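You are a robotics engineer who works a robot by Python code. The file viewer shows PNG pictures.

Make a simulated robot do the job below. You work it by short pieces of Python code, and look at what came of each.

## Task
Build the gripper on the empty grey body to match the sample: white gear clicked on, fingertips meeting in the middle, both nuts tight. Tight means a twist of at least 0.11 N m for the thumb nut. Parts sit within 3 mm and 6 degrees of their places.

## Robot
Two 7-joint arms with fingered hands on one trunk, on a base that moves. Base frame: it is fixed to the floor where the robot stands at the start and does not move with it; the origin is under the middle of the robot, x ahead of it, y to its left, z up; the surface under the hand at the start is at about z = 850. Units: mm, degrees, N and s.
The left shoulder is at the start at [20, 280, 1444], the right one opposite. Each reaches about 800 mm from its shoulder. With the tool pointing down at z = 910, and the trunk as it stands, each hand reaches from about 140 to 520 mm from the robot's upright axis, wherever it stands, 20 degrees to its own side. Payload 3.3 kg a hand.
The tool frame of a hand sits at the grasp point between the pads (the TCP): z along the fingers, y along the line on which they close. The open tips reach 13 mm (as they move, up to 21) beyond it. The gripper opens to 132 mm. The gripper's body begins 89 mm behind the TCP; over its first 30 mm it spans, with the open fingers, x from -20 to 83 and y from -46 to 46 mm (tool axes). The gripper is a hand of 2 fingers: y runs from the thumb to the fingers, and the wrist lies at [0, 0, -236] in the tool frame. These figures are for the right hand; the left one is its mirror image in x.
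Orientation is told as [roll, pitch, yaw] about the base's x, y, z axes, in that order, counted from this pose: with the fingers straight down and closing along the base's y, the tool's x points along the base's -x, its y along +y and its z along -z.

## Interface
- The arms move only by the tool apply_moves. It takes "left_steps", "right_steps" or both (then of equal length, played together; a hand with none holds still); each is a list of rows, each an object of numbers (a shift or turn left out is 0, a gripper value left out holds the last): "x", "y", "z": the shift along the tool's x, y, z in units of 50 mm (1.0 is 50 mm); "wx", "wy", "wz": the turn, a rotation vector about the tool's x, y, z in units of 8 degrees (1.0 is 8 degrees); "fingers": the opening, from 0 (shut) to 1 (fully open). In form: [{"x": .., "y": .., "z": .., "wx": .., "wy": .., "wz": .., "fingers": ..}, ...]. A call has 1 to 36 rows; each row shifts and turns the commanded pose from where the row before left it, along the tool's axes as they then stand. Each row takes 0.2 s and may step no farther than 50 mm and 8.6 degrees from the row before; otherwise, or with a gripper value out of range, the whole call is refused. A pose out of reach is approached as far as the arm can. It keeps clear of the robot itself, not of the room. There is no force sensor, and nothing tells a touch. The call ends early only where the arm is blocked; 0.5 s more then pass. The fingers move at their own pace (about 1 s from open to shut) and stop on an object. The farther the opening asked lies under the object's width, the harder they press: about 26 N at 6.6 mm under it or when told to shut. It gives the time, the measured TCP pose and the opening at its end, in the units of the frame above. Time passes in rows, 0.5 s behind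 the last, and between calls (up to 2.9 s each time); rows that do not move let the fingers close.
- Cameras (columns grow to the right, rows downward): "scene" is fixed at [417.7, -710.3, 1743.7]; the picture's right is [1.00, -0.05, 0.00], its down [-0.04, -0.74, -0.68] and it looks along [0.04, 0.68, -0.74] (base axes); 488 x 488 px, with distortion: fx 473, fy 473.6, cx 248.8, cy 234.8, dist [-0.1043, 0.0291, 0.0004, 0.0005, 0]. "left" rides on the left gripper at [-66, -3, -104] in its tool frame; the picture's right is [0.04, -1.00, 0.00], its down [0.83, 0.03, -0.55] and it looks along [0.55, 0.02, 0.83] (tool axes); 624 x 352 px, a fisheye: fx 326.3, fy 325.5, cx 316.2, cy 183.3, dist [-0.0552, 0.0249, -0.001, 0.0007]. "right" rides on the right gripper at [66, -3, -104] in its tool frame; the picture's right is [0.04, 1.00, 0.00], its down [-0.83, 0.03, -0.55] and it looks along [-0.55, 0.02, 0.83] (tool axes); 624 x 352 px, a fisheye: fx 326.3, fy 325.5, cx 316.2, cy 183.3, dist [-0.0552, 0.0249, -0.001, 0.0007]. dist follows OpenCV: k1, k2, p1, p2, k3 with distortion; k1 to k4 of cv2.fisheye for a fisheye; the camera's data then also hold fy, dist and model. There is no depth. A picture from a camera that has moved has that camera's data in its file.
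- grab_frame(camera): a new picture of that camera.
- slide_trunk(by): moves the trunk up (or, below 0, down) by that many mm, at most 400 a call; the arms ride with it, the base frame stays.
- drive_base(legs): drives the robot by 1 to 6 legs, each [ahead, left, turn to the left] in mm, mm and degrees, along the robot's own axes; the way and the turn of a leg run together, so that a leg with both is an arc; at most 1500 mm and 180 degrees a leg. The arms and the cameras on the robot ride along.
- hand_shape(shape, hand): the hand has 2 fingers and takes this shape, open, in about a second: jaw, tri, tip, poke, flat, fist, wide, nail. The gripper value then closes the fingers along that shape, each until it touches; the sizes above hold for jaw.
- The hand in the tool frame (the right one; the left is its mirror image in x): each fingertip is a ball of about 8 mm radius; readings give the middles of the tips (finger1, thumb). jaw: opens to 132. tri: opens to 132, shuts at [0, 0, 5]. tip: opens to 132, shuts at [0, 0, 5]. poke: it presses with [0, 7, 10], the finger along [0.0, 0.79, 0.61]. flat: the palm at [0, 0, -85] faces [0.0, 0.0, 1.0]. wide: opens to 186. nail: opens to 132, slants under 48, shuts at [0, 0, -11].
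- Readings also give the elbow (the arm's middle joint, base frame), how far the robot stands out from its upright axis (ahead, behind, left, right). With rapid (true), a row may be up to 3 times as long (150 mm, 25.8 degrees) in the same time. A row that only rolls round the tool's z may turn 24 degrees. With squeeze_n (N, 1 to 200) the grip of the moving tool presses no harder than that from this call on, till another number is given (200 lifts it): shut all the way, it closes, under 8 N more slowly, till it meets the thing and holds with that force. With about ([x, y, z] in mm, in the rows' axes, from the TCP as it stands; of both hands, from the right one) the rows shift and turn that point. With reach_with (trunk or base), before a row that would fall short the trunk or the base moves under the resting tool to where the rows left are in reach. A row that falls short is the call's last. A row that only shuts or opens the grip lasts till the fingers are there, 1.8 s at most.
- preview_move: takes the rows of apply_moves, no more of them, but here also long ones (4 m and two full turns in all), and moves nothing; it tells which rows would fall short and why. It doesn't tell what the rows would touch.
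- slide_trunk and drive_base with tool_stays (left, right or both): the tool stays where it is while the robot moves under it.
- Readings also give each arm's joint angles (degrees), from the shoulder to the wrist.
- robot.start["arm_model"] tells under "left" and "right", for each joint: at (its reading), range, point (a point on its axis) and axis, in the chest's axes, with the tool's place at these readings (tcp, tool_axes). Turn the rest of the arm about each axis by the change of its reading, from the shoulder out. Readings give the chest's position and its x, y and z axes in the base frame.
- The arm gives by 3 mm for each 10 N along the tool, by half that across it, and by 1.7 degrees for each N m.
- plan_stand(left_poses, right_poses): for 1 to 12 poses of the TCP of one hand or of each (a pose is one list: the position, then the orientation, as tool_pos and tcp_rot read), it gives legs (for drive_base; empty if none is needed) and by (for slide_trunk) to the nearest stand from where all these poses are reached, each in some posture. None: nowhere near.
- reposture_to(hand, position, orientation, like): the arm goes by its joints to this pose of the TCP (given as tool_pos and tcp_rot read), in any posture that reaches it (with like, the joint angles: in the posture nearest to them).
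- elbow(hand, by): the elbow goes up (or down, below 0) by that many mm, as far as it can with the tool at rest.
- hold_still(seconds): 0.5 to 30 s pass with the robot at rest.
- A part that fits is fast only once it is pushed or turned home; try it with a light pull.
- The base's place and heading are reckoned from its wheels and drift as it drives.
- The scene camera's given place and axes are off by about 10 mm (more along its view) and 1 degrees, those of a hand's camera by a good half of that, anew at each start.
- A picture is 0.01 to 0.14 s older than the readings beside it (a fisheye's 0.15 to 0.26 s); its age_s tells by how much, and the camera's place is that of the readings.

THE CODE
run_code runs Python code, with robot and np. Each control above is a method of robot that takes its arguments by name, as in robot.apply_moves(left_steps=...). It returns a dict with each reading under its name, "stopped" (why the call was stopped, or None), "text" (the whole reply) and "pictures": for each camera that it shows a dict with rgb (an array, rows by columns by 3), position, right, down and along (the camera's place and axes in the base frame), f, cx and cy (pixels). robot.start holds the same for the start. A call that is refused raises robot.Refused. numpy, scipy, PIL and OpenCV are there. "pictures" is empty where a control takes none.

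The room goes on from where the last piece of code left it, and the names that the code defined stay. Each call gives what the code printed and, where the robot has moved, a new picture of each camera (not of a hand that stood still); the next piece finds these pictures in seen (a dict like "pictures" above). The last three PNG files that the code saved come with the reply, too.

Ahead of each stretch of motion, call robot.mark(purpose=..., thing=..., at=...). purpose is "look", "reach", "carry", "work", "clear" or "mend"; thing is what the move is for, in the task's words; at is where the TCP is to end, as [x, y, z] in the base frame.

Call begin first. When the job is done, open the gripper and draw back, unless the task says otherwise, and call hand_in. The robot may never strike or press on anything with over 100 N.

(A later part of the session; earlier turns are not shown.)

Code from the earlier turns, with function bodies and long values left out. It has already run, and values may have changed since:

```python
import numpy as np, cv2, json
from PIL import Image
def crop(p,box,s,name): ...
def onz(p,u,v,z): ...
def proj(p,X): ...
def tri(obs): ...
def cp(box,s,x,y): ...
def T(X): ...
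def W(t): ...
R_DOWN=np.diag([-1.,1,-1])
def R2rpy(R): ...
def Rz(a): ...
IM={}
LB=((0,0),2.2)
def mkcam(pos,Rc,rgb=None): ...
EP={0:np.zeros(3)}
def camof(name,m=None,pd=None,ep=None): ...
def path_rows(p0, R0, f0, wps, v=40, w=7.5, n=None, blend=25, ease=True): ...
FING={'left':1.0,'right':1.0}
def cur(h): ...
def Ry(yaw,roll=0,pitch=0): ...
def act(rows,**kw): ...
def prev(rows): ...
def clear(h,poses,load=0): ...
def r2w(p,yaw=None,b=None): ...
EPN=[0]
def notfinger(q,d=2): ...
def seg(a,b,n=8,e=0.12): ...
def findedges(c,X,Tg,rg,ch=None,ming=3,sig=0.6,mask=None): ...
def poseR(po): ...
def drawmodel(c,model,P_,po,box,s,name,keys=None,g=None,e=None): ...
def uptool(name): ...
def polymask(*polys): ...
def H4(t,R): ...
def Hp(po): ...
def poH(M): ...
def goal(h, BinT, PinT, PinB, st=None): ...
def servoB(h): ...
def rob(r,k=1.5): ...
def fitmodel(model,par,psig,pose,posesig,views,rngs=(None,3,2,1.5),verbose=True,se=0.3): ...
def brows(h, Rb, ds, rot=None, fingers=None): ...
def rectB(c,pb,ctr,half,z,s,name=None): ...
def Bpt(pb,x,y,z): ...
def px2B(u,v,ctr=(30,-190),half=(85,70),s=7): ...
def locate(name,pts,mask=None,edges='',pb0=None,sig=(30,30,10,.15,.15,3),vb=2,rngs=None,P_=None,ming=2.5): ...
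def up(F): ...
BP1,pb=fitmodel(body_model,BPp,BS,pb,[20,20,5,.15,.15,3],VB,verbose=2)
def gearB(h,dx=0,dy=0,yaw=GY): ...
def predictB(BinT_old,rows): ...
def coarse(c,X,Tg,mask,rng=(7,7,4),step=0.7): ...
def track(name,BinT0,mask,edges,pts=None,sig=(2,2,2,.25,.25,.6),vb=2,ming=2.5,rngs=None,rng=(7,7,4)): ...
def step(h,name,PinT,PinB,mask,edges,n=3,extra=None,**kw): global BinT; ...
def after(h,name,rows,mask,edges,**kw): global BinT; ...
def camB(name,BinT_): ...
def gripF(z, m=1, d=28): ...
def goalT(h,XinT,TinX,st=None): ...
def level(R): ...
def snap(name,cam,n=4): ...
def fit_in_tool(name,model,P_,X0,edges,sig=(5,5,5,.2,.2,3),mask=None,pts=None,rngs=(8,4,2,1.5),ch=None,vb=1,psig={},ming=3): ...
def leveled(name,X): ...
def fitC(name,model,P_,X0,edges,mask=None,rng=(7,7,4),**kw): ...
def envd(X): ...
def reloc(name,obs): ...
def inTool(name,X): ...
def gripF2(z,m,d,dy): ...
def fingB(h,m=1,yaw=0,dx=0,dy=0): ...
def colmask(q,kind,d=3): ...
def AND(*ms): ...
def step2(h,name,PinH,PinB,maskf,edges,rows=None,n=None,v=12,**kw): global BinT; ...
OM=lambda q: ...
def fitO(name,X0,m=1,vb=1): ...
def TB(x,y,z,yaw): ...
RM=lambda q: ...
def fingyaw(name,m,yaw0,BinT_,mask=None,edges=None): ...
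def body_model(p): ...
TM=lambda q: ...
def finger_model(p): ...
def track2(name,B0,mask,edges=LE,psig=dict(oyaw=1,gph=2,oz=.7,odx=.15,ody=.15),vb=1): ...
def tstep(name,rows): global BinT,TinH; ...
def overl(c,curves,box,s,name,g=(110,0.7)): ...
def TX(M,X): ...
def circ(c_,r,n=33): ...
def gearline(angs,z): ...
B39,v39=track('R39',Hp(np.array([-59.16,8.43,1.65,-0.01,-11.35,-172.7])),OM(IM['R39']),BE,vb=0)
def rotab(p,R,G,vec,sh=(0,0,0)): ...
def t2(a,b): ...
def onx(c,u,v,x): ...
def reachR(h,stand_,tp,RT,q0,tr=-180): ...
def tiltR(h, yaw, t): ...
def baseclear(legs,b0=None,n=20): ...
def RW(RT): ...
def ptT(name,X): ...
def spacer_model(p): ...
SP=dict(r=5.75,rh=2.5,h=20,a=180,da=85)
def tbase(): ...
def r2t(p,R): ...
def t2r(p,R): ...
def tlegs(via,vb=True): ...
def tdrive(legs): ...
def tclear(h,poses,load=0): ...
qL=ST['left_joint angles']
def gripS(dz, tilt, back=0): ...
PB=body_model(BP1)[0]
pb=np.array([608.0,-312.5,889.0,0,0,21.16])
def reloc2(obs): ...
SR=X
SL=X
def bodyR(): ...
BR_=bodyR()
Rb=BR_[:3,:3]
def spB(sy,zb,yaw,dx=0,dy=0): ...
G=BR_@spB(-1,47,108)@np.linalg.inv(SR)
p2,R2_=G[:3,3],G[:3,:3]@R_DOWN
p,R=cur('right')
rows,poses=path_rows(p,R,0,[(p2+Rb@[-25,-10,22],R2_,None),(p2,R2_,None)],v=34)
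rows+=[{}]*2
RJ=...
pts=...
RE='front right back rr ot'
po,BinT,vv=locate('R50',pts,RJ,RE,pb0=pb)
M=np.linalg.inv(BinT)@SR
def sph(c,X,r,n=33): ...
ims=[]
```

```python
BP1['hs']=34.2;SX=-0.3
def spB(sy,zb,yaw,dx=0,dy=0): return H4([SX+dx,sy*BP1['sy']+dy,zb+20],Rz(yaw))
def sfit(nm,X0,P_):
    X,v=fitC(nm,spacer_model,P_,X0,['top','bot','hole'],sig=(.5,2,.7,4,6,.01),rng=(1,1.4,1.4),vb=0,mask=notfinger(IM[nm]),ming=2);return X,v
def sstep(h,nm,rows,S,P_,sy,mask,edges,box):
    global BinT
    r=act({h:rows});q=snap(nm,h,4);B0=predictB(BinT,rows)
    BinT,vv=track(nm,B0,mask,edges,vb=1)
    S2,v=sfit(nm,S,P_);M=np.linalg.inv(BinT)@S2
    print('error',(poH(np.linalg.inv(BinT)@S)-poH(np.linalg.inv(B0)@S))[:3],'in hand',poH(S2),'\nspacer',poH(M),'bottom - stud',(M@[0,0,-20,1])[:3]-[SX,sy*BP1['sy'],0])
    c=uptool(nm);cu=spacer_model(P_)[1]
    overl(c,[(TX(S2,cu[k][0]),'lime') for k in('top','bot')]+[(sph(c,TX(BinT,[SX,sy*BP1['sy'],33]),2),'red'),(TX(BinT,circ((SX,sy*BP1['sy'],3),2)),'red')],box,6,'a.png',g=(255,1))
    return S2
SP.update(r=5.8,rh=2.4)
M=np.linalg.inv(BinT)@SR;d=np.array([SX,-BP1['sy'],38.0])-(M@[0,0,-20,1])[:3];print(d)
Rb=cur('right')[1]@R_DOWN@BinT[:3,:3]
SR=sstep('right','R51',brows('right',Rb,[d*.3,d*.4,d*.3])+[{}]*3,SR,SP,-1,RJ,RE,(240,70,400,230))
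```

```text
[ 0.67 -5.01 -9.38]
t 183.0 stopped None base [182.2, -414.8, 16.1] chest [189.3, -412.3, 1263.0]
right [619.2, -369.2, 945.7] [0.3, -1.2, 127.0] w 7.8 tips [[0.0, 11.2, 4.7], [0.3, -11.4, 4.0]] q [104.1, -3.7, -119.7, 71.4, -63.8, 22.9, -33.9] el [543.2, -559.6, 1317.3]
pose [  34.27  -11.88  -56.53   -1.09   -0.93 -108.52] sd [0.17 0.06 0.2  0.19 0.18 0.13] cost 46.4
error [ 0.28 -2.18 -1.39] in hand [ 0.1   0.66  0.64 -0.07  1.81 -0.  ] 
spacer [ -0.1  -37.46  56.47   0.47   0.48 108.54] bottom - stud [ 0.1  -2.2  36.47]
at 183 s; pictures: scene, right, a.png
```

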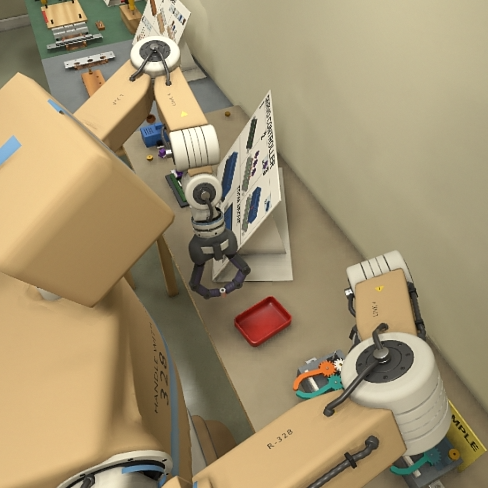

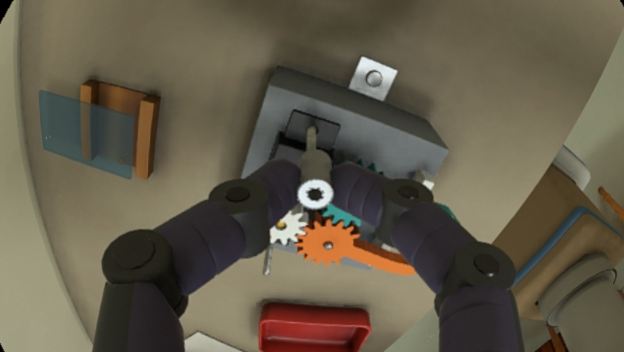

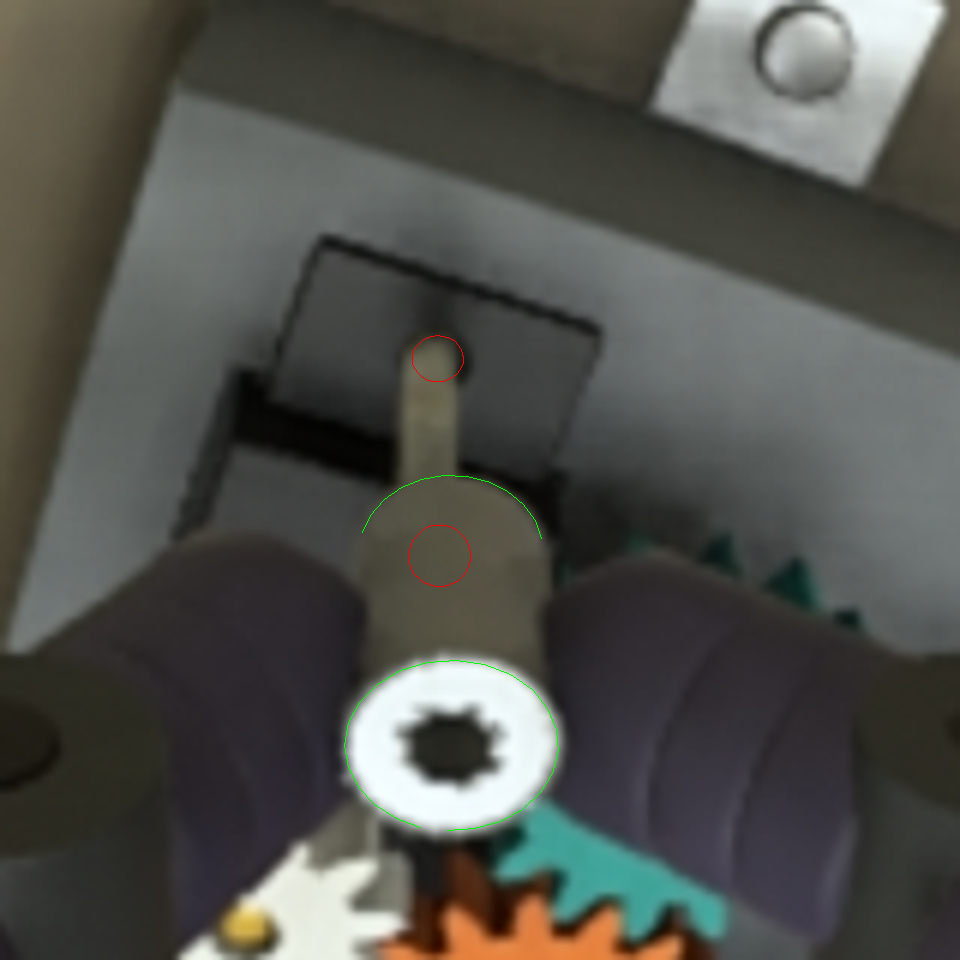

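```python
def studoff(nm,Bx,sy,zs=(6,18),mask=None):
    c=uptool(nm);cb=TX(np.linalg.inv(Bx),c['position']);o=np.array([SX,sy*BP1['sy'],0]);d=(cb-o)[:2];d/=np.linalg.norm(d);n=np.array([-d[1],d[0],0]);out=[]
    for s in(1,-1):
        X,Tg=seg(o+s*2*n+[0,0,zs[0]],o+s*2*n+[0,0,zs[1]],8,0);Xw=TX(Bx,X)
        e,nu,ok=findedges(c,Xw,Tg@Bx[:3,:3].T,3.5,mask=mask,ming=2);J=proj(c,Xw+Bx[:3,:3]@n)-proj(c,Xw)
        out.append(np.median((((e-proj(c,Xw))*nu).sum(1)/(J*nu).sum(1))[ok]))
    off=np.mean(out)*n;print('stud edges',np.round(out,2),'offset',off);return off
off=studoff('R51',BinT,-1)
SR=sstep('right','R52',brows('right',Rb,[(0.35,1.2,-0.3),(0.3,1.1,-0.4)])+[{}]*3,SR,SP,-1,RJ,RE,(240,70,400,230))
off=studoff('R52',BinT,-1)
```

```text
stud edges [0.7 0.7] offset [0.65 0.25 0.  ]
t 184.1 stopped None base [182.2, -414.8, 16.1] chest [189.3, -412.3, 1263.0]
right [620.6, -367.0, 945.6] [0.3, -1.1, 127.0] w 7.8 tips [[0.0, 11.2, 4.7], [0.3, -11.4, 4.0]] q [104.0, -4.2, -119.8, 70.7, -63.8, 23.1, -34.1] el [545.3, -554.0, 1316.8]
pose [  32.81  -10.55  -55.88   -1.02   -0.96 -108.63] sd [0.17 0.06 0.2  0.19 0.2  0.13] cost 42.3
error [ 0.25 -0.42  0.11] in hand [ 0.1   0.69  0.61 -0.04  2.07 -0.  ] 
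spacer [  0.75 -35.58  55.86   0.54   0.79 108.65] bottom - stud [ 0.96 -0.43 35.86]
stud edges [0.79 0.85] offset [0.76 0.32 0.  ]
at 184 s; pictures: scene, a.png
```

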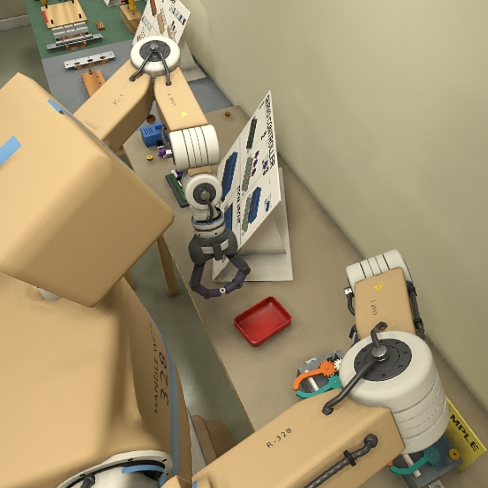

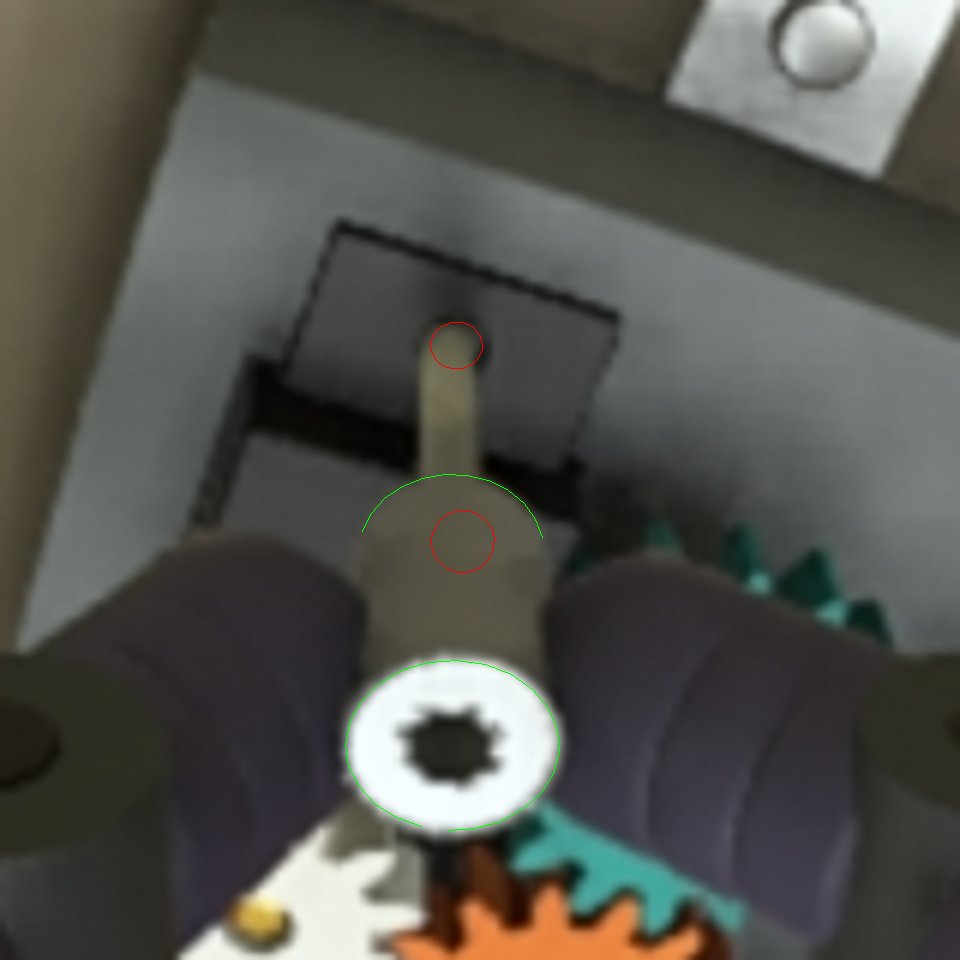

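```python
SR=sstep('right','R53',brows('right',Rb,[(-0.2,0.6,-1.0),(0,0,-2.0),(0,0,-2.0),(0,0,-2.0)])+[{}]*3,SR,SP,-1,RJ,RE,(240,70,400,230))
off=studoff('R53',BinT,-1,(5,14))
```

```text
t 185.6 stopped None base [182.3, -414.8, 16.1] chest [189.0, -412.3, 1263.1]
right [620.4, -366.5, 940.8] [0.3, -1.1, 127.0] w 7.9 tips [[0.4, 11.1, 4.2], [0.3, -11.4, 4.0]] q [103.2, -4.3, -120.1, 70.3, -63.4, 22.7, -34.2] el [545.5, -554.0, 1316.5]
pose [  33.17  -10.26  -50.45   -1.     -0.83 -108.69] sd [0.18 0.06 0.2  0.19 0.18 0.13] cost 44.6
error [ 0.46 -0.76  1.57] in hand [-0.02  0.64  1.27 -0.49  0.3  -0.  ] 
spacer [  1.06 -35.82  51.09  -0.03  -0.92 108.7 ] bottom - stud [ 1.26 -0.05 31.09]
stud edges [1.01 0.81] offset [0.84 0.35 0.  ]
at 186 s; pictures: scene, right, a.png
```

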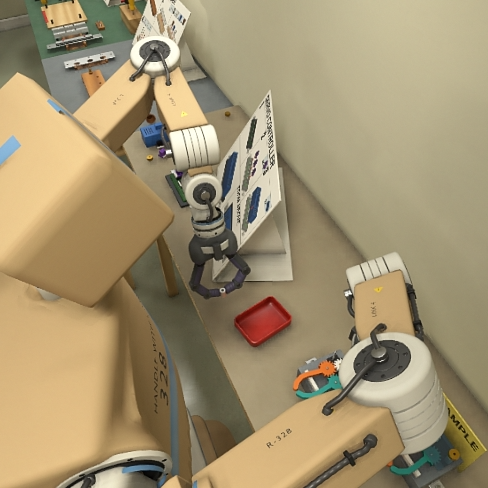

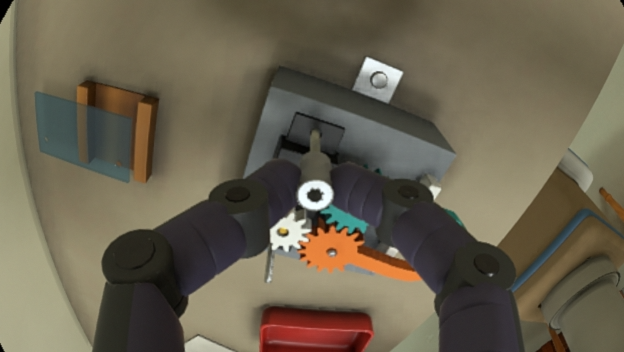

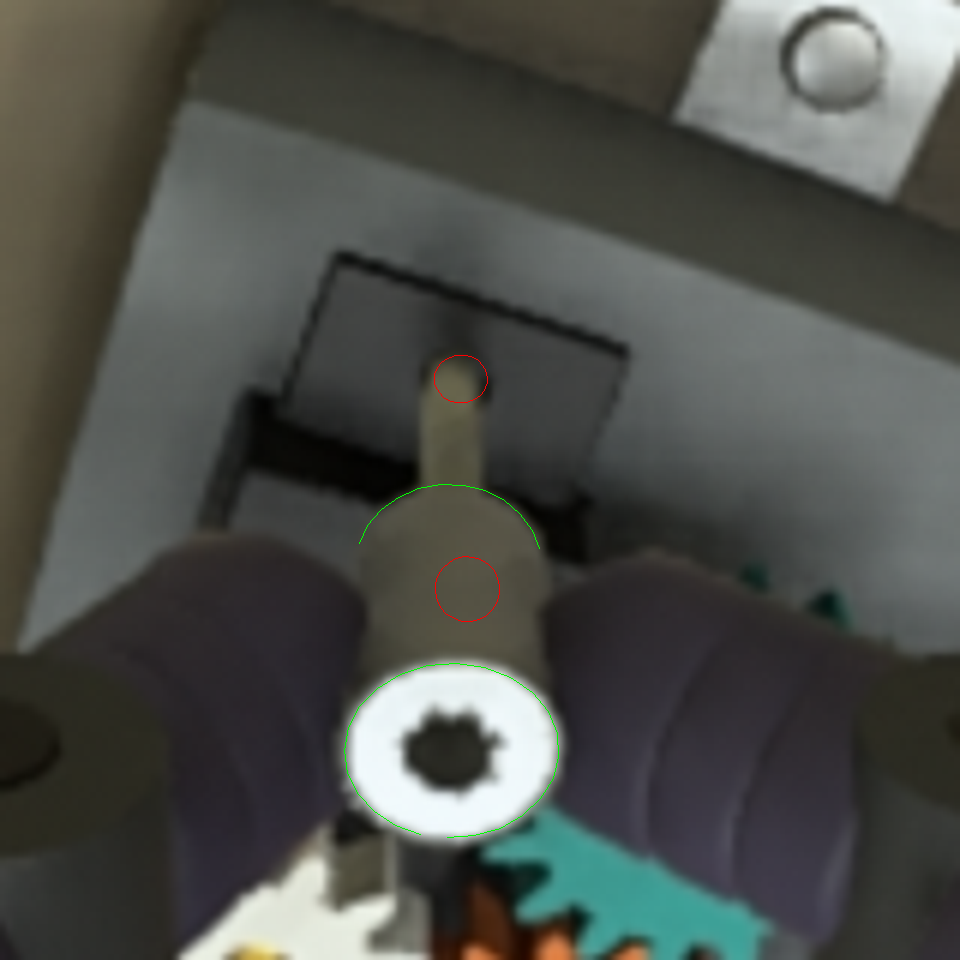

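```python
SR=sstep('right','R54',brows('right',Rb,[(-0.45,0.6,-1.0),(0,0,-2.5),(0,0,-2.5)])+[{}]*3,SR,SP,-1,RJ,RE,(240,70,400,230))
off=studoff('R54',BinT,-1,(5,10))
```

```text
t 186.9 stopped None base [182.2, -414.8, 16.1] chest [189.2, -412.1, 1263.0]
right [619.0, -365.6, 932.9] [0.3, -1.2, 127.0] w 7.4 tips [[-0.6, 10.1, 4.0], [-0.5, -9.3, 3.9]] q [102.3, -4.5, -120.4, 70.2, -62.9, 21.9, -34.0] el [546.5, -554.4, 1308.1]
pose [  31.37  -11.03  -42.71   -1.16   -0.75 -108.81] sd [0.19 0.06 0.19 0.18 0.18 0.13] cost 41.7
error [-0.93  0.86 -1.78] in hand [-0.15  0.96  1.71 -2.22 -1.71 -0.  ] 
spacer [ -0.6  -34.59  43.75  -1.88  -3.05 108.81] bottom - stud [-0.02  2.1  23.78]
stud edges [0.87 1.03] offset [0.88 0.36 0.  ]
at 187 s; pictures: scene, right, a.png
```

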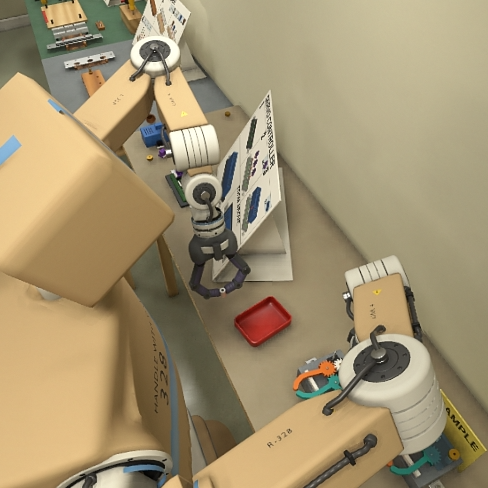

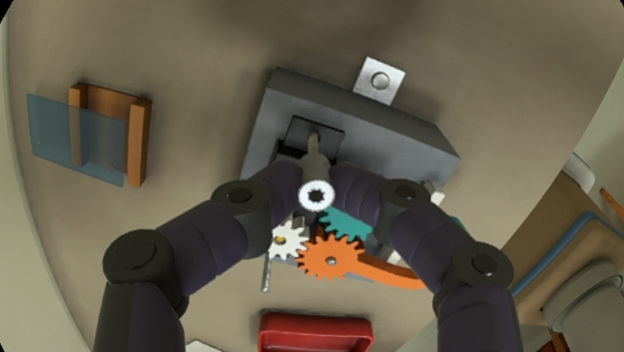

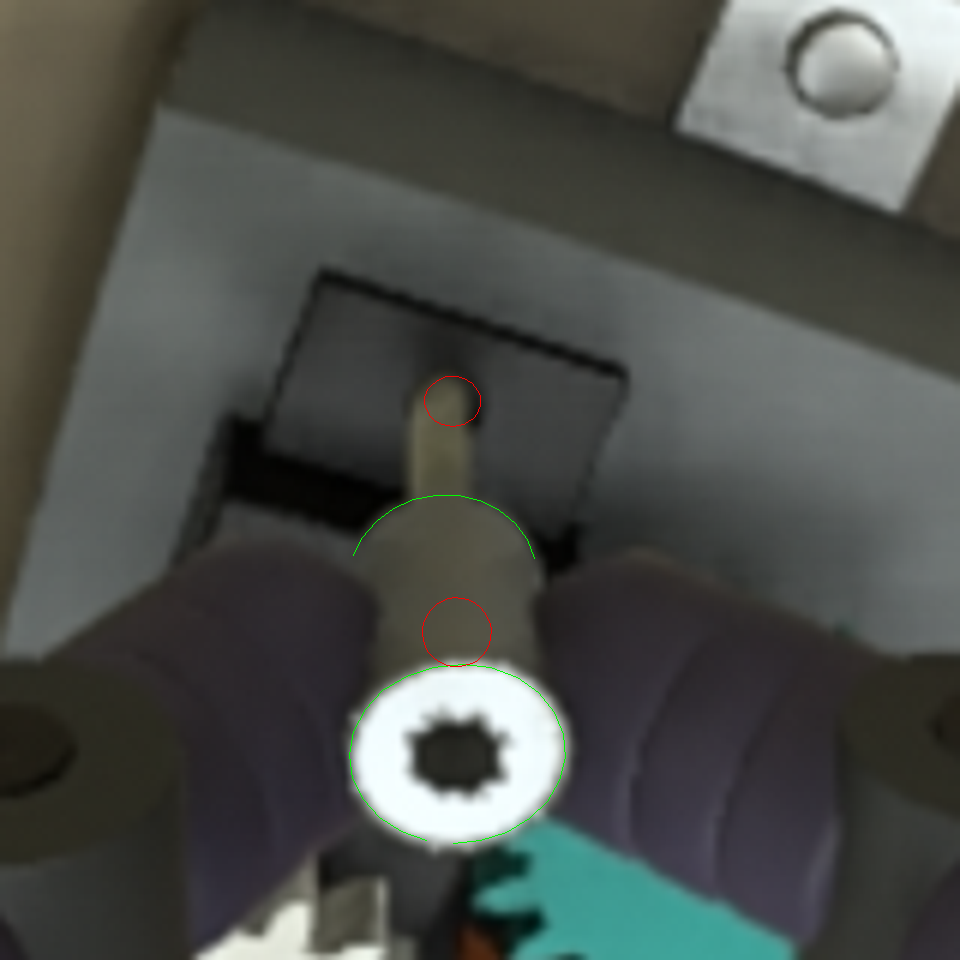

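```python
SR=sstep('right','R55',brows('right',Rb,[(0.7,-1.1,-1.5),(0,-0.1,-4),(0,0,-4.5),(0,0,-3)])+[{}]*2,SR,SP,-1,RJ,RE,(240,70,400,230))
```

```text
t 188.2 stopped None base [182.3, -414.8, 16.1] chest [190.1, -411.3, 1263.9]
right [619.5, -366.0, 920.8] [0.2, -1.2, 127.1] w 7.3 tips [[-0.6, 10.1, 4.0], [-0.5, -9.3, 3.9]] q [100.7, -4.6, -121.0, 69.7, -61.9, 20.8, -34.2] el [545.2, -555.8, 1300.9]
pose [  32.02  -11.13  -30.68   -1.23   -0.97 -108.63] sd [0.17 0.06 0.17 0.17 0.19 0.12] cost 43.4
error [-0.74  0.71  0.92] in hand [ 0.15  0.55  3.17 -1.4   2.67 -0.  ] 
spacer [ -0.32 -34.65  33.12  -0.87   1.2  108.66] bottom - stud [ 0.41  0.52 13.13]
at 188 s; pictures: scene, right, a.png
```

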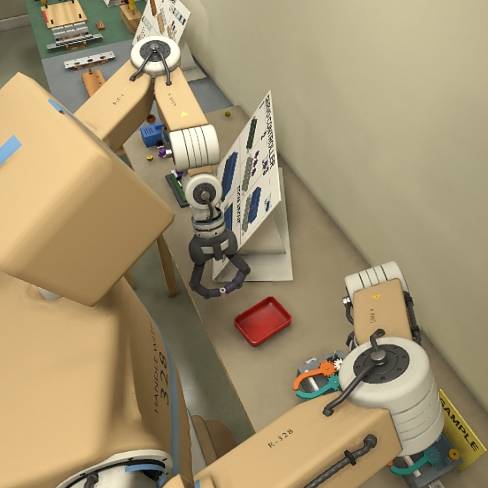

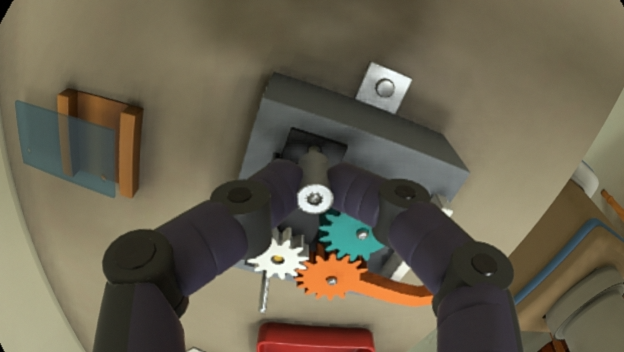

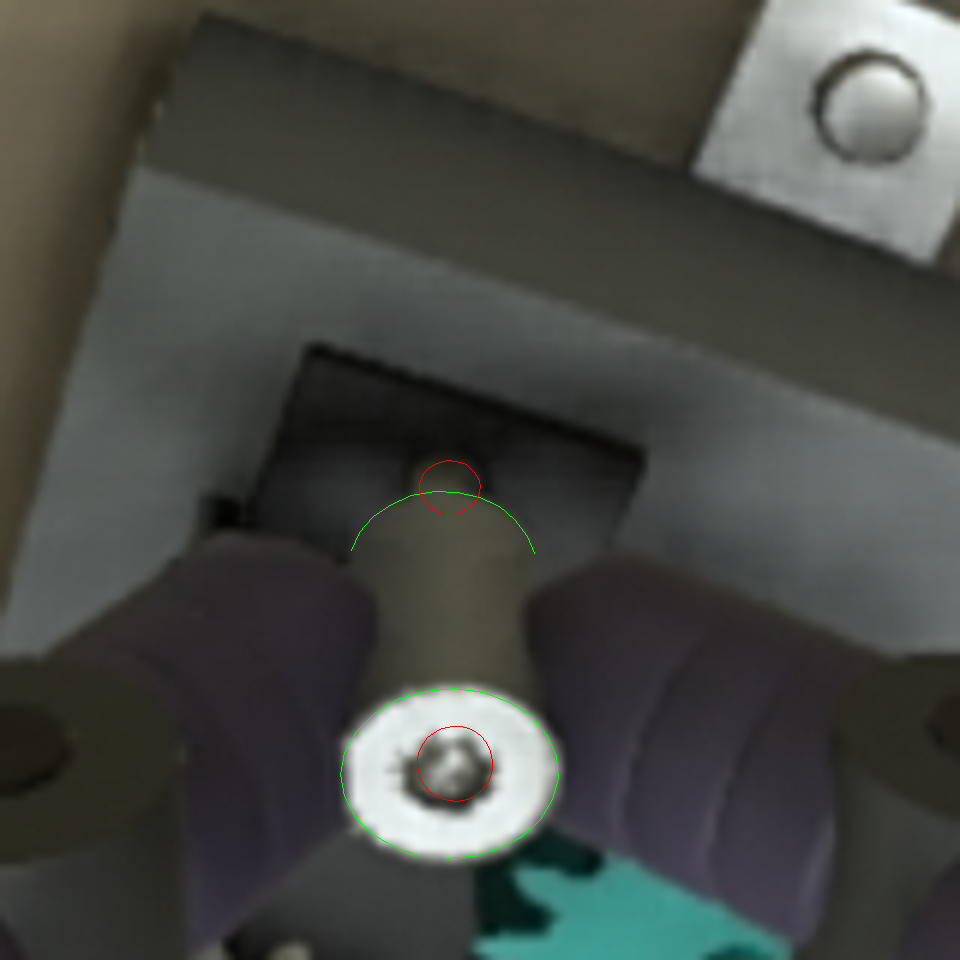

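```python
p,R=cur('right')
robot.mark(purpose='clear',thing='spacer',at=list(p+[0,0,45]))
rows=[{'fingers':0.17},{}]+path_rows(p,R,0.17,[(p+[0,0,20],R,None),(p+Rb@[-4,-6,45],R,None)],v=20)[0]+[{}]*2
B0=predictB(BinT,rows)
r=act({'right':rows});q=snap('R56','right',6)
BinT,vv=track('R56',B0,polymask([(60,352),(80,240),(190,180),(250,150),(280,175),(270,230),(190,290),(170,352)],[(350,175),(380,155),(460,180),(540,255),(540,352),(445,352),(350,215)]),RE,vb=1)
c=uptool('R56')
overl(c,[(TX(BinT,circ((0.5,-BP1['sy'],z),5.8)),'red') for z in(3,23)],(240,70,400,230),6,'a.png',g=(255,1))
```

```text
t 190.6 stopped None base [182.2, -414.8, 16.1] chest [190.0, -413.7, 1264.9]
right [619.2, -371.7, 964.0] [0.3, -1.1, 127.0] w 22.7 tips [[0.1, 19.5, 4.9], [-0.1, -19.7, 3.8]] q [107.0, -2.7, -119.8, 74.0, -63.7, 24.6, -32.7] el [544.1, -564.9, 1335.7]
pose [  37.21  -15.21  -73.89   -1.08   -0.88 -108.85] sd [0.2  0.07 0.24 0.2  0.19 0.14] cost 32.7
at 191 s; pictures: scene, right, a.png
```

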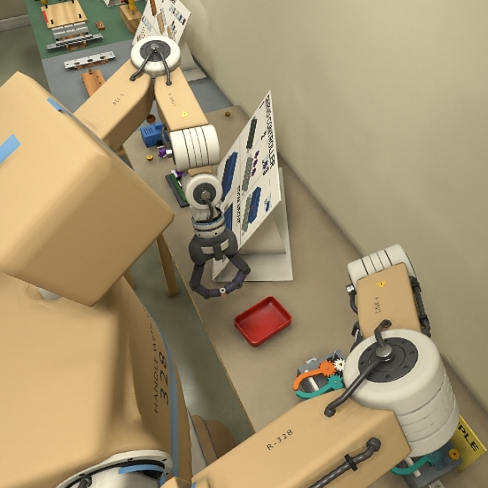

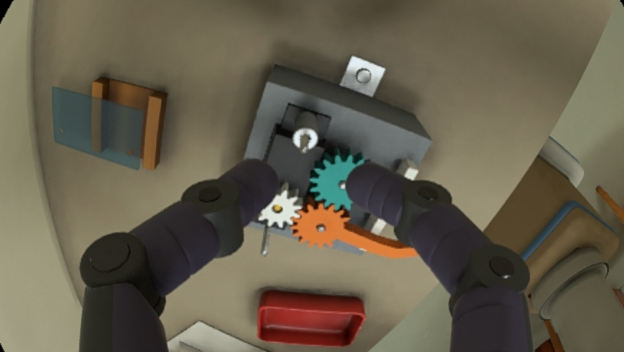

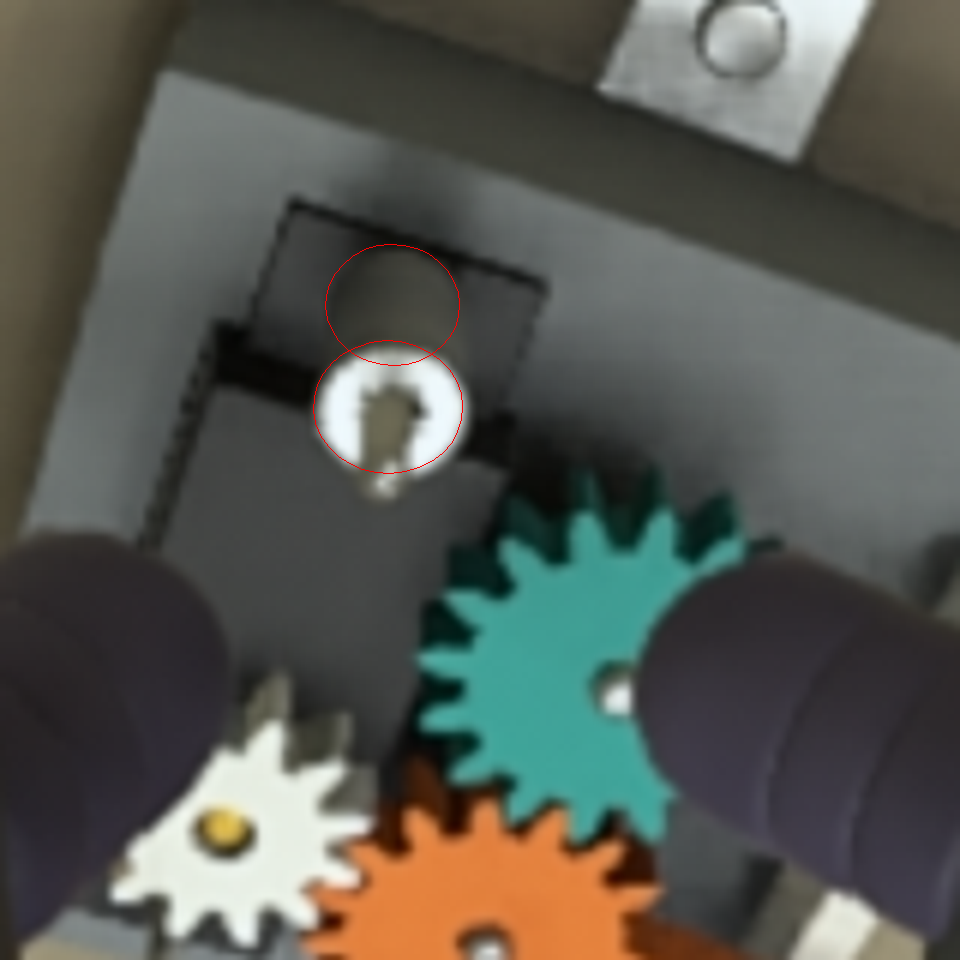

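```python
BT={'R56':BinT.copy(),'R55':Hp(np.array([32.02,-11.13,-30.68,-1.23,-0.97,-108.63])),'R50':None}
BT['R50']=locate('R50',pts,RJ,RE,pb0=pb,vb=0)[1]
crop(IM['R55'],(5,75,155,210),8,'a.png');crop(IM['R49'],(20,205,115,275),12,'b.png');crop(IM['L37'],(510,140,605,205),12,'c.png');
```

```text
at 191 s; pictures: a.png, b.png, c.png
```

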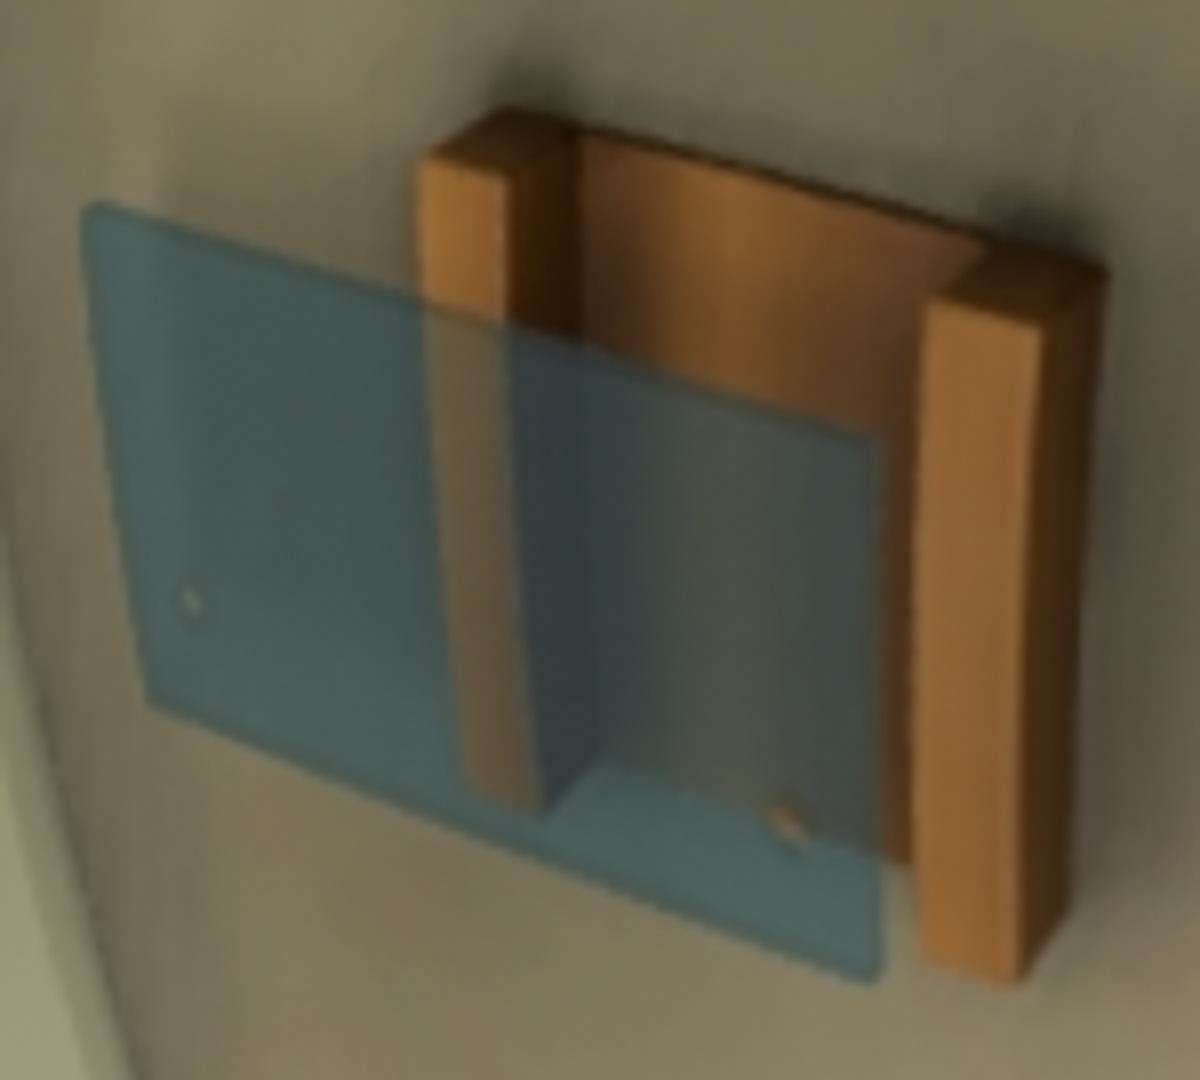

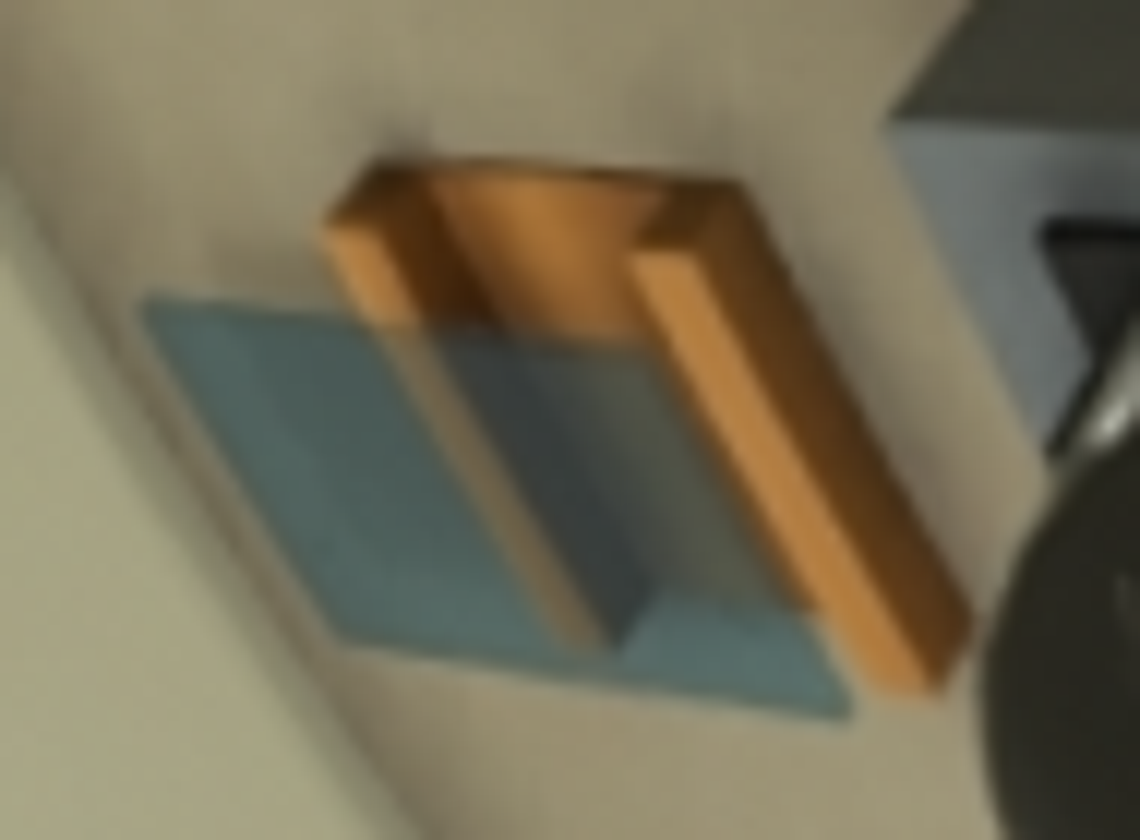

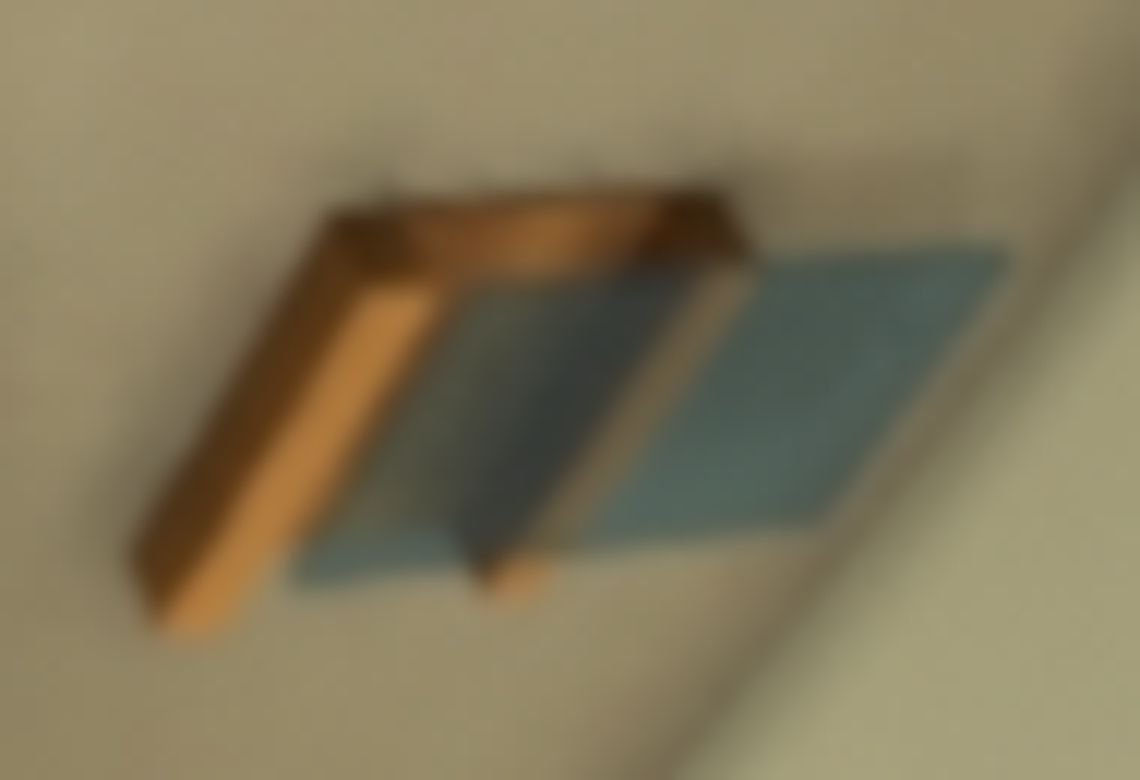

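```python
def camInB(nm):
    if nm in BT:
        c=uptool(nm);M=np.linalg.inv(BT[nm]);Rc=np.stack([c['right'],c['down'],c['along']],1);return mkcam(TX(M,c['position']),M[:3,:3]@Rc,c['rgb'])
    c=camof(nm);M=np.linalg.inv(Hp(pb));Rc=np.stack([c['right'],c['down'],c['along']],1);return mkcam(TX(M,c['position']),M[:3,:3]@Rc,c['rgb'])
V={'R50':((35,55),8),'R55':((5,75),8),'R49':((20,205),12),'L37':((510,140),12)}
O={'far-Y':{'R50':(92,170),'R55':(85,210),'R49':(137,303),'L37':(820,528)},
'far+Y':{'R50':(112,635),'R55':(148,700),'R49':(340,640),'L37':(1015,250)},
'near-Y':{'R50':(848,358),'R55':(877,443),'R49':(645,360),'L37':(290,590)},
'near+Y':{'R50':(806,862),'R55':(876,985),'R49':(850,722),'L37':(462,285)},
'holefar':{'R50':(165,537),'R55':(191,603)},'holenear':{'R50':(737,715),'R55':(788,820)},
'rail1 -Y far':{'R50':(428,115),'R55':(420,158),'R49':(320,228),'L37':(545,592)},
'rail1 -Y near':{'R50':(512,128),'R55':(508,178),'R49':(375,235),'L37':(485,597)},
'rail1 +Y near':{'R50':(492,722),'R55':(540,815),'R49':(620,655),'L37':(715,268)},
'rail2 -Y far':{'R50':(905,230),'R55':(925,300),'R49':(630,255),'L37':(215,635)},
'rail2 +Y near':{'R50':(940,866),'R55':(1017,985),'R49':(935,695),'L37':(365,292)},
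'foot':{'R50':(1060,212),'R55':(1107,272),'R49':(742,185),'L37':(130,570)}}
PL={}
for k,o in O.items():
    X,res=tri([(camInB(n),*cp(*V[n],*uv)) for n,uv in o.items()]);PL[k]=X;print(k,np.round(X,1),np.round(res,1).tolist())
for k in ['holefar','holenear']: print(k,[np.round(onz(camInB(n),*cp(*V[n],*uv),-16),1) for n,uv in O[k].items()])
for k in IM:
    h=IM[k]['cam']
    if h!='scene' and IM[k]['st'].get(h+'_shape')=='nail' and IM[k]['st'][h+'_grip_width']>20: print(k,IM[k]['st'][h+'_grip_width'],IM[k]['st'][h+'_fingertips'])
```

```text
far-Y [190.1   2.9 -23.5] [[0.7, 0.1], [-3.0, -1.7], [0.3, 1.3], [-1.1, -0.9]]
far+Y [190.4  52.5 -24. ] [[0.6, 0.2], [-2.4, -0.8], [0.3, 0.7], [-0.8, -0.6]]
near-Y [102.9   1.9 -23.6] [[0.6, 0.3], [-2.3, -0.3], [-0.4, 0.5], [-1.0, -0.5]]
near+Y [102.8  51.6 -24.4] [[1.0, 0.3], [-1.3, -0.9], [0.2, 0.2], [0.0, 0.1]]
holefar [186.2  44.  -29.8] [[1.0, 1.0], [-1.1, -1.1]]
holenear [113.2  41.8 -28.6] [[0.8, 0.5], [-0.9, -0.6]]
rail1 -Y far [150.1  -8.4 -26.3] [[0.5, 0.3], [-2.8, -1.2], [-0.1, 1.0], [-1.2, -0.8]]
rail1 -Y near [140.7  -8.6 -26.4] [[0.6, 0.8], [-2.7, -1.0], [-0.1, 0.6], [-1.0, -0.6]]
rail1 +Y near [140.9  50.1 -26.8] [[0.3, 0.7], [-2.3, -0.5], [-0.2, 0.6], [-1.4, -0.8]]
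rail2 -Y far [ 99.9  -9.3 -25.8] [[1.1, 0.2], [-1.0, -0.8], [-0.6, 0.6], [-0.4, -0.4]]
rail2 +Y near [ 90.7  49.1 -26.9] [[0.4, -0.2], [-1.6, -0.4], [0.0, 0.6], [-0.7, -0.3]]
foot [ 90.8  -9.6 -36. ] [[0.4, 0.4], [-1.8, -1.1], [-0.6, 0.9], [-1.1, -0.6]]
holefar [array([174.8,  33.3, -16. ]), array([169.6,  31.4, -16. ])]
holenear [array([107.5,  32.5, -16. ]), array([104.7,  30.2, -16. ])]
R21 44.8 [[0.6, 23.4, -11.4], [0.1, -29.5, -9.7]]
R22 24.7 [[0.4, 19.9, -10.7], [-0.4, -20.5, -10.4]]
L13 123.6 [[0.0, 72.8, 5.7], [-0.4, -71.8, 5.3]]
L14 24.9 [[0.6, 16.8, -13.2], [0.4, -21.4, -13.3]]
L15 22.5 [[-0.1, 20.0, -11.1], [-0.2, -20.9, -11.2]]
R40 23.3 [[0.1, 19.1, -11.2], [-0.1, -19.7, -11.1]]
R41 30.0 [[0.6, 24.8, -10.7], [-0.7, -23.4, -11.0]]
R42 30.0 [[0.6, 24.8, -10.7], [-0.7, -23.4, -11.0]]
R43 30.0 [[0.6, 24.8, -10.7], [-0.7, -23.4, -11.0]]
R44 30.0 [[0.6, 24.8, -10.7], [-0.7, -23.4, -11.0]]
L32 27.3 [[0.5, 21.9, -10.5], [-0.3, -21.5, -11.9]]
L33 27.0 [[0.4, 20.9, -11.1], [-0.3, -21.5, -11.9]]
at 191 s; pictures: none, as the robot has not moved
```

```python
pbr=cur('right');Bnow=H4(pbr[0],pbr[1]@R_DOWN)@BT['R56']
# refresh the drift from the body as last seen
Bt=H4(*r2t(Bnow[:3,3],Bnow[:3,:3]));print(poH(Bt)-pb)
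e=EP[EPN[0]];dy=pb[5]-poH(Bt)[5];e[2]+=dy*0.7;Bt=H4(*r2t(Bnow[:3,3],Bnow[:3,:3]));e[:2]+=(pb[:2]-Bt[:2,3]);print(e,T(np.r_[tbase()[:2],0]),tbase()[2]-21.4)
pg=T(TX(Hp(pb),[130.5,27.2,-35.5]));s1=T(TX(Hp(pb),[0,35.4,20]));pp_=T(TX(Hp(pb),[-14,16,15]));print(pg,s1,pp_)
for s in [(28,-450,-18),(28,-450,-25),(28,-450,-32),(45,-440,-25)]:
    print(s,baseclear(tlegs([s],False),tbase()),'\n ',reachR('left',s,pg,Ry(180),[100,0,-120,70,-50,20,80])[:2],reachR('left',s,pg+[0,0,90],Ry(180),[100,0,-120,70,-50,20,80])[:2],reachR('left',s,s1,tiltR('left',70,20),qL)[:2],reachR('left',s,pp_,Ry(90),qL)[:2])
print(clear('left',[(W(pg),RW(Ry(180)))]))
```

```text
[ 4.12 -2.76  1.76 -0.14 -0.24 -1.05]
[ 4.59 -0.53  2.7 ] [  22.36 -454.85    0.  ] -2.598499512140709
[ 582.67 -486.15  853.5 ] [ 452.21 -477.4   909.  ] [ 438.13 -496.74  904.  ]
(28, -450, -18) {'l1': 647, 'l2': 60, 'l3': 745} 
  (array([  83.,  -13., -145.,   23.,  -51.,   42.,   74.]), 21.9) (array([  95.,  -14., -145.,   28.,  -58.,   50.,   73.]), 11.7) (array([  96.,   21., -118.,   90.,  -45.,   13.,  -20.]), 0.0) (array([  98.,   -2., -121.,   78.,  -61.,   15.,    9.]), 0.0)
(28, -450, -25) {'l1': 647, 'l2': 60, 'l3': 722} 
  (array([  86.,   -4., -145.,   34.,  -49.,   40.,   81.]), 0.0) (array([ 101.,    0., -138.,   47.,  -57.,   40.,   79.]), 0.0) (array([  96.,   32., -117.,  100.,  -47.,    7.,  -17.]), 0.0) (array([  98.,    9., -118.,   89.,  -63.,    8.,   16.]), 0.0)
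(28, -450, -32) {'l1': 646, 'l2': 60, 'l3': 702} 
  (array([  91.,   13., -132.,   55.,  -54.,   23.,   82.]), 0.0) (array([ 103.,   16., -129.,   65.,  -62.,   26.,   83.]), 0.0) (array([  96.,   43., -116.,  109.,  -48.,    1.,  -14.]), 0.0) (array([  98.,   19., -117.,  100.,  -65.,    4.,   22.]), 0.0)
(45, -440, -25) {'l1': 647, 'l2': 60, 'l3': 707} 
  (array([  88.,   -4., -141.,   40.,  -50.,   35.,   83.]), 0.0) (array([ 101.,    1., -134.,   52.,  -60.,   35.,   81.]), 0.0) (array([  95.,   31., -116.,  103.,  -47.,    4.,  -14.]), 0.0) (array([  98.,    7., -117.,   91.,  -64.,    8.,   19.]), 0.0)
{'wall': 37, 'sign': 86}
at 191 s; pictures: none, as the robot has not moved
```

```python
p,R=cur('right');pc,Rc_=r2w((262,-185,985),70)
robot.mark(purpose='clear',thing='spacer',at=list(pc))
rows,poses=path_rows(p,R,FING['right'],[(p+Rb@[-40,-25,25],R,None),(pc,Rc_,None)],v=42,w=8.2);print(len(rows),tclear('right',poses))
if prev({'right':rows}): r=act({'right':rows})
legs=tlegs([(28,-450,-32)])
robot.mark(purpose='carry',thing='spacer',at=list(TX(Hp(pb),[0,35.4,20])))
r=tdrive(legs)
BR_=bodyR();Rb=BR_[:3,:3]
SL,v=sfit('L37',SL,dict(SP,a=0,rh=2.1));print(poH(SL))
G=BR_@spB(1,46,70)@np.linalg.inv(SL);p2,R2_=G[:3,3],G[:3,:3]@R_DOWN;print(p2,R2rpy(R2_))
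p,R=cur('left')
rows,poses=path_rows(p,R,0,[(p2+Rb@[-25,8,22],R2_,None),(p2,R2_,None)],v=30);rows+=[{}]*2
print(len(rows),tclear('left',poses))
if prev({'left':rows}):
    r=act({'left':rows});q=snap('L38','left',6);crop(q,(0,0,624,352),2.2,'a.png')
```

```text
8 {'sign': 100}
every row is in reach
right fingertips at the last pose, as now bent (base frame): [[466.0, -521.0, 982.0], [505.0, -524.0, 982.0]]
t 193.3 stopped None base [182.2, -414.8, 16.1] chest [188.1, -413.2, 1264.1]
right [487.1, -522.2, 984.8] [0.3, 0.0, 86.5] w 22.7 tips [[0.1, 19.5, 4.9], [-0.1, -19.7, 3.8]] q [111.6, 25.0, -107.2, 137.4, -70.6, 7.0, 40.4] el [561.6, -700.7, 1356.2]
[[4.0, 6.0, -29.0]] {'left': 56, 'right': 120} {'l1': 646, 'l2': 60, 'l3': 702}
t 195.3 stopped None base [187.4, -407.0, -12.3] chest [193.4, -411.8, 1263.6]
left [474.9, -304.5, 982.5] [-0.2, 19.7, 77.4] w 7.0 tips [[0.5, 9.7, -11.4], [0.6, -12.2, -11.6]] q [109.5, 43.3, -112.3, 141.6, -54.3, -1.0, 5.8] el [527.8, -14.3, 1327.6]
right [400.5, -649.2, 984.7] [0.2, 0.1, 57.8] w 22.7 tips [[0.1, 19.5, 4.9], [-0.1, -19.7, 3.8]] q [111.6, 25.0, -107.2, 137.4, -70.6, 7.0, 40.4] el [380.4, -842.4, 1356.1]
[ -4.12  -0.41  16.25  -2.71 -21.09  -0.  ]
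[ 595.02 -300.35  938.4 ] [ 2.9  21.07 89.5 ]
8 {'poster': 97}
every row is in reach
left fingertips at the last pose, as now bent (base frame): [[585.0, -295.0, 949.0], [607.0, -295.0, 949.0]]
t 197.2 stopped None base [187.4, -406.9, -12.3] chest [194.5, -410.7, 1266.8]
left [592.3, -299.3, 938.6] [2.8, 20.8, 89.2] w 7.1 tips [[0.5, 9.7, -11.4], [0.6, -12.2, -11.6]] q [100.6, 43.2, -115.6, 110.9, -50.0, 7.1, -11.4] el [532.9, -14.5, 1297.0]
at 197 s; pictures: scene, right, left, a.png
```

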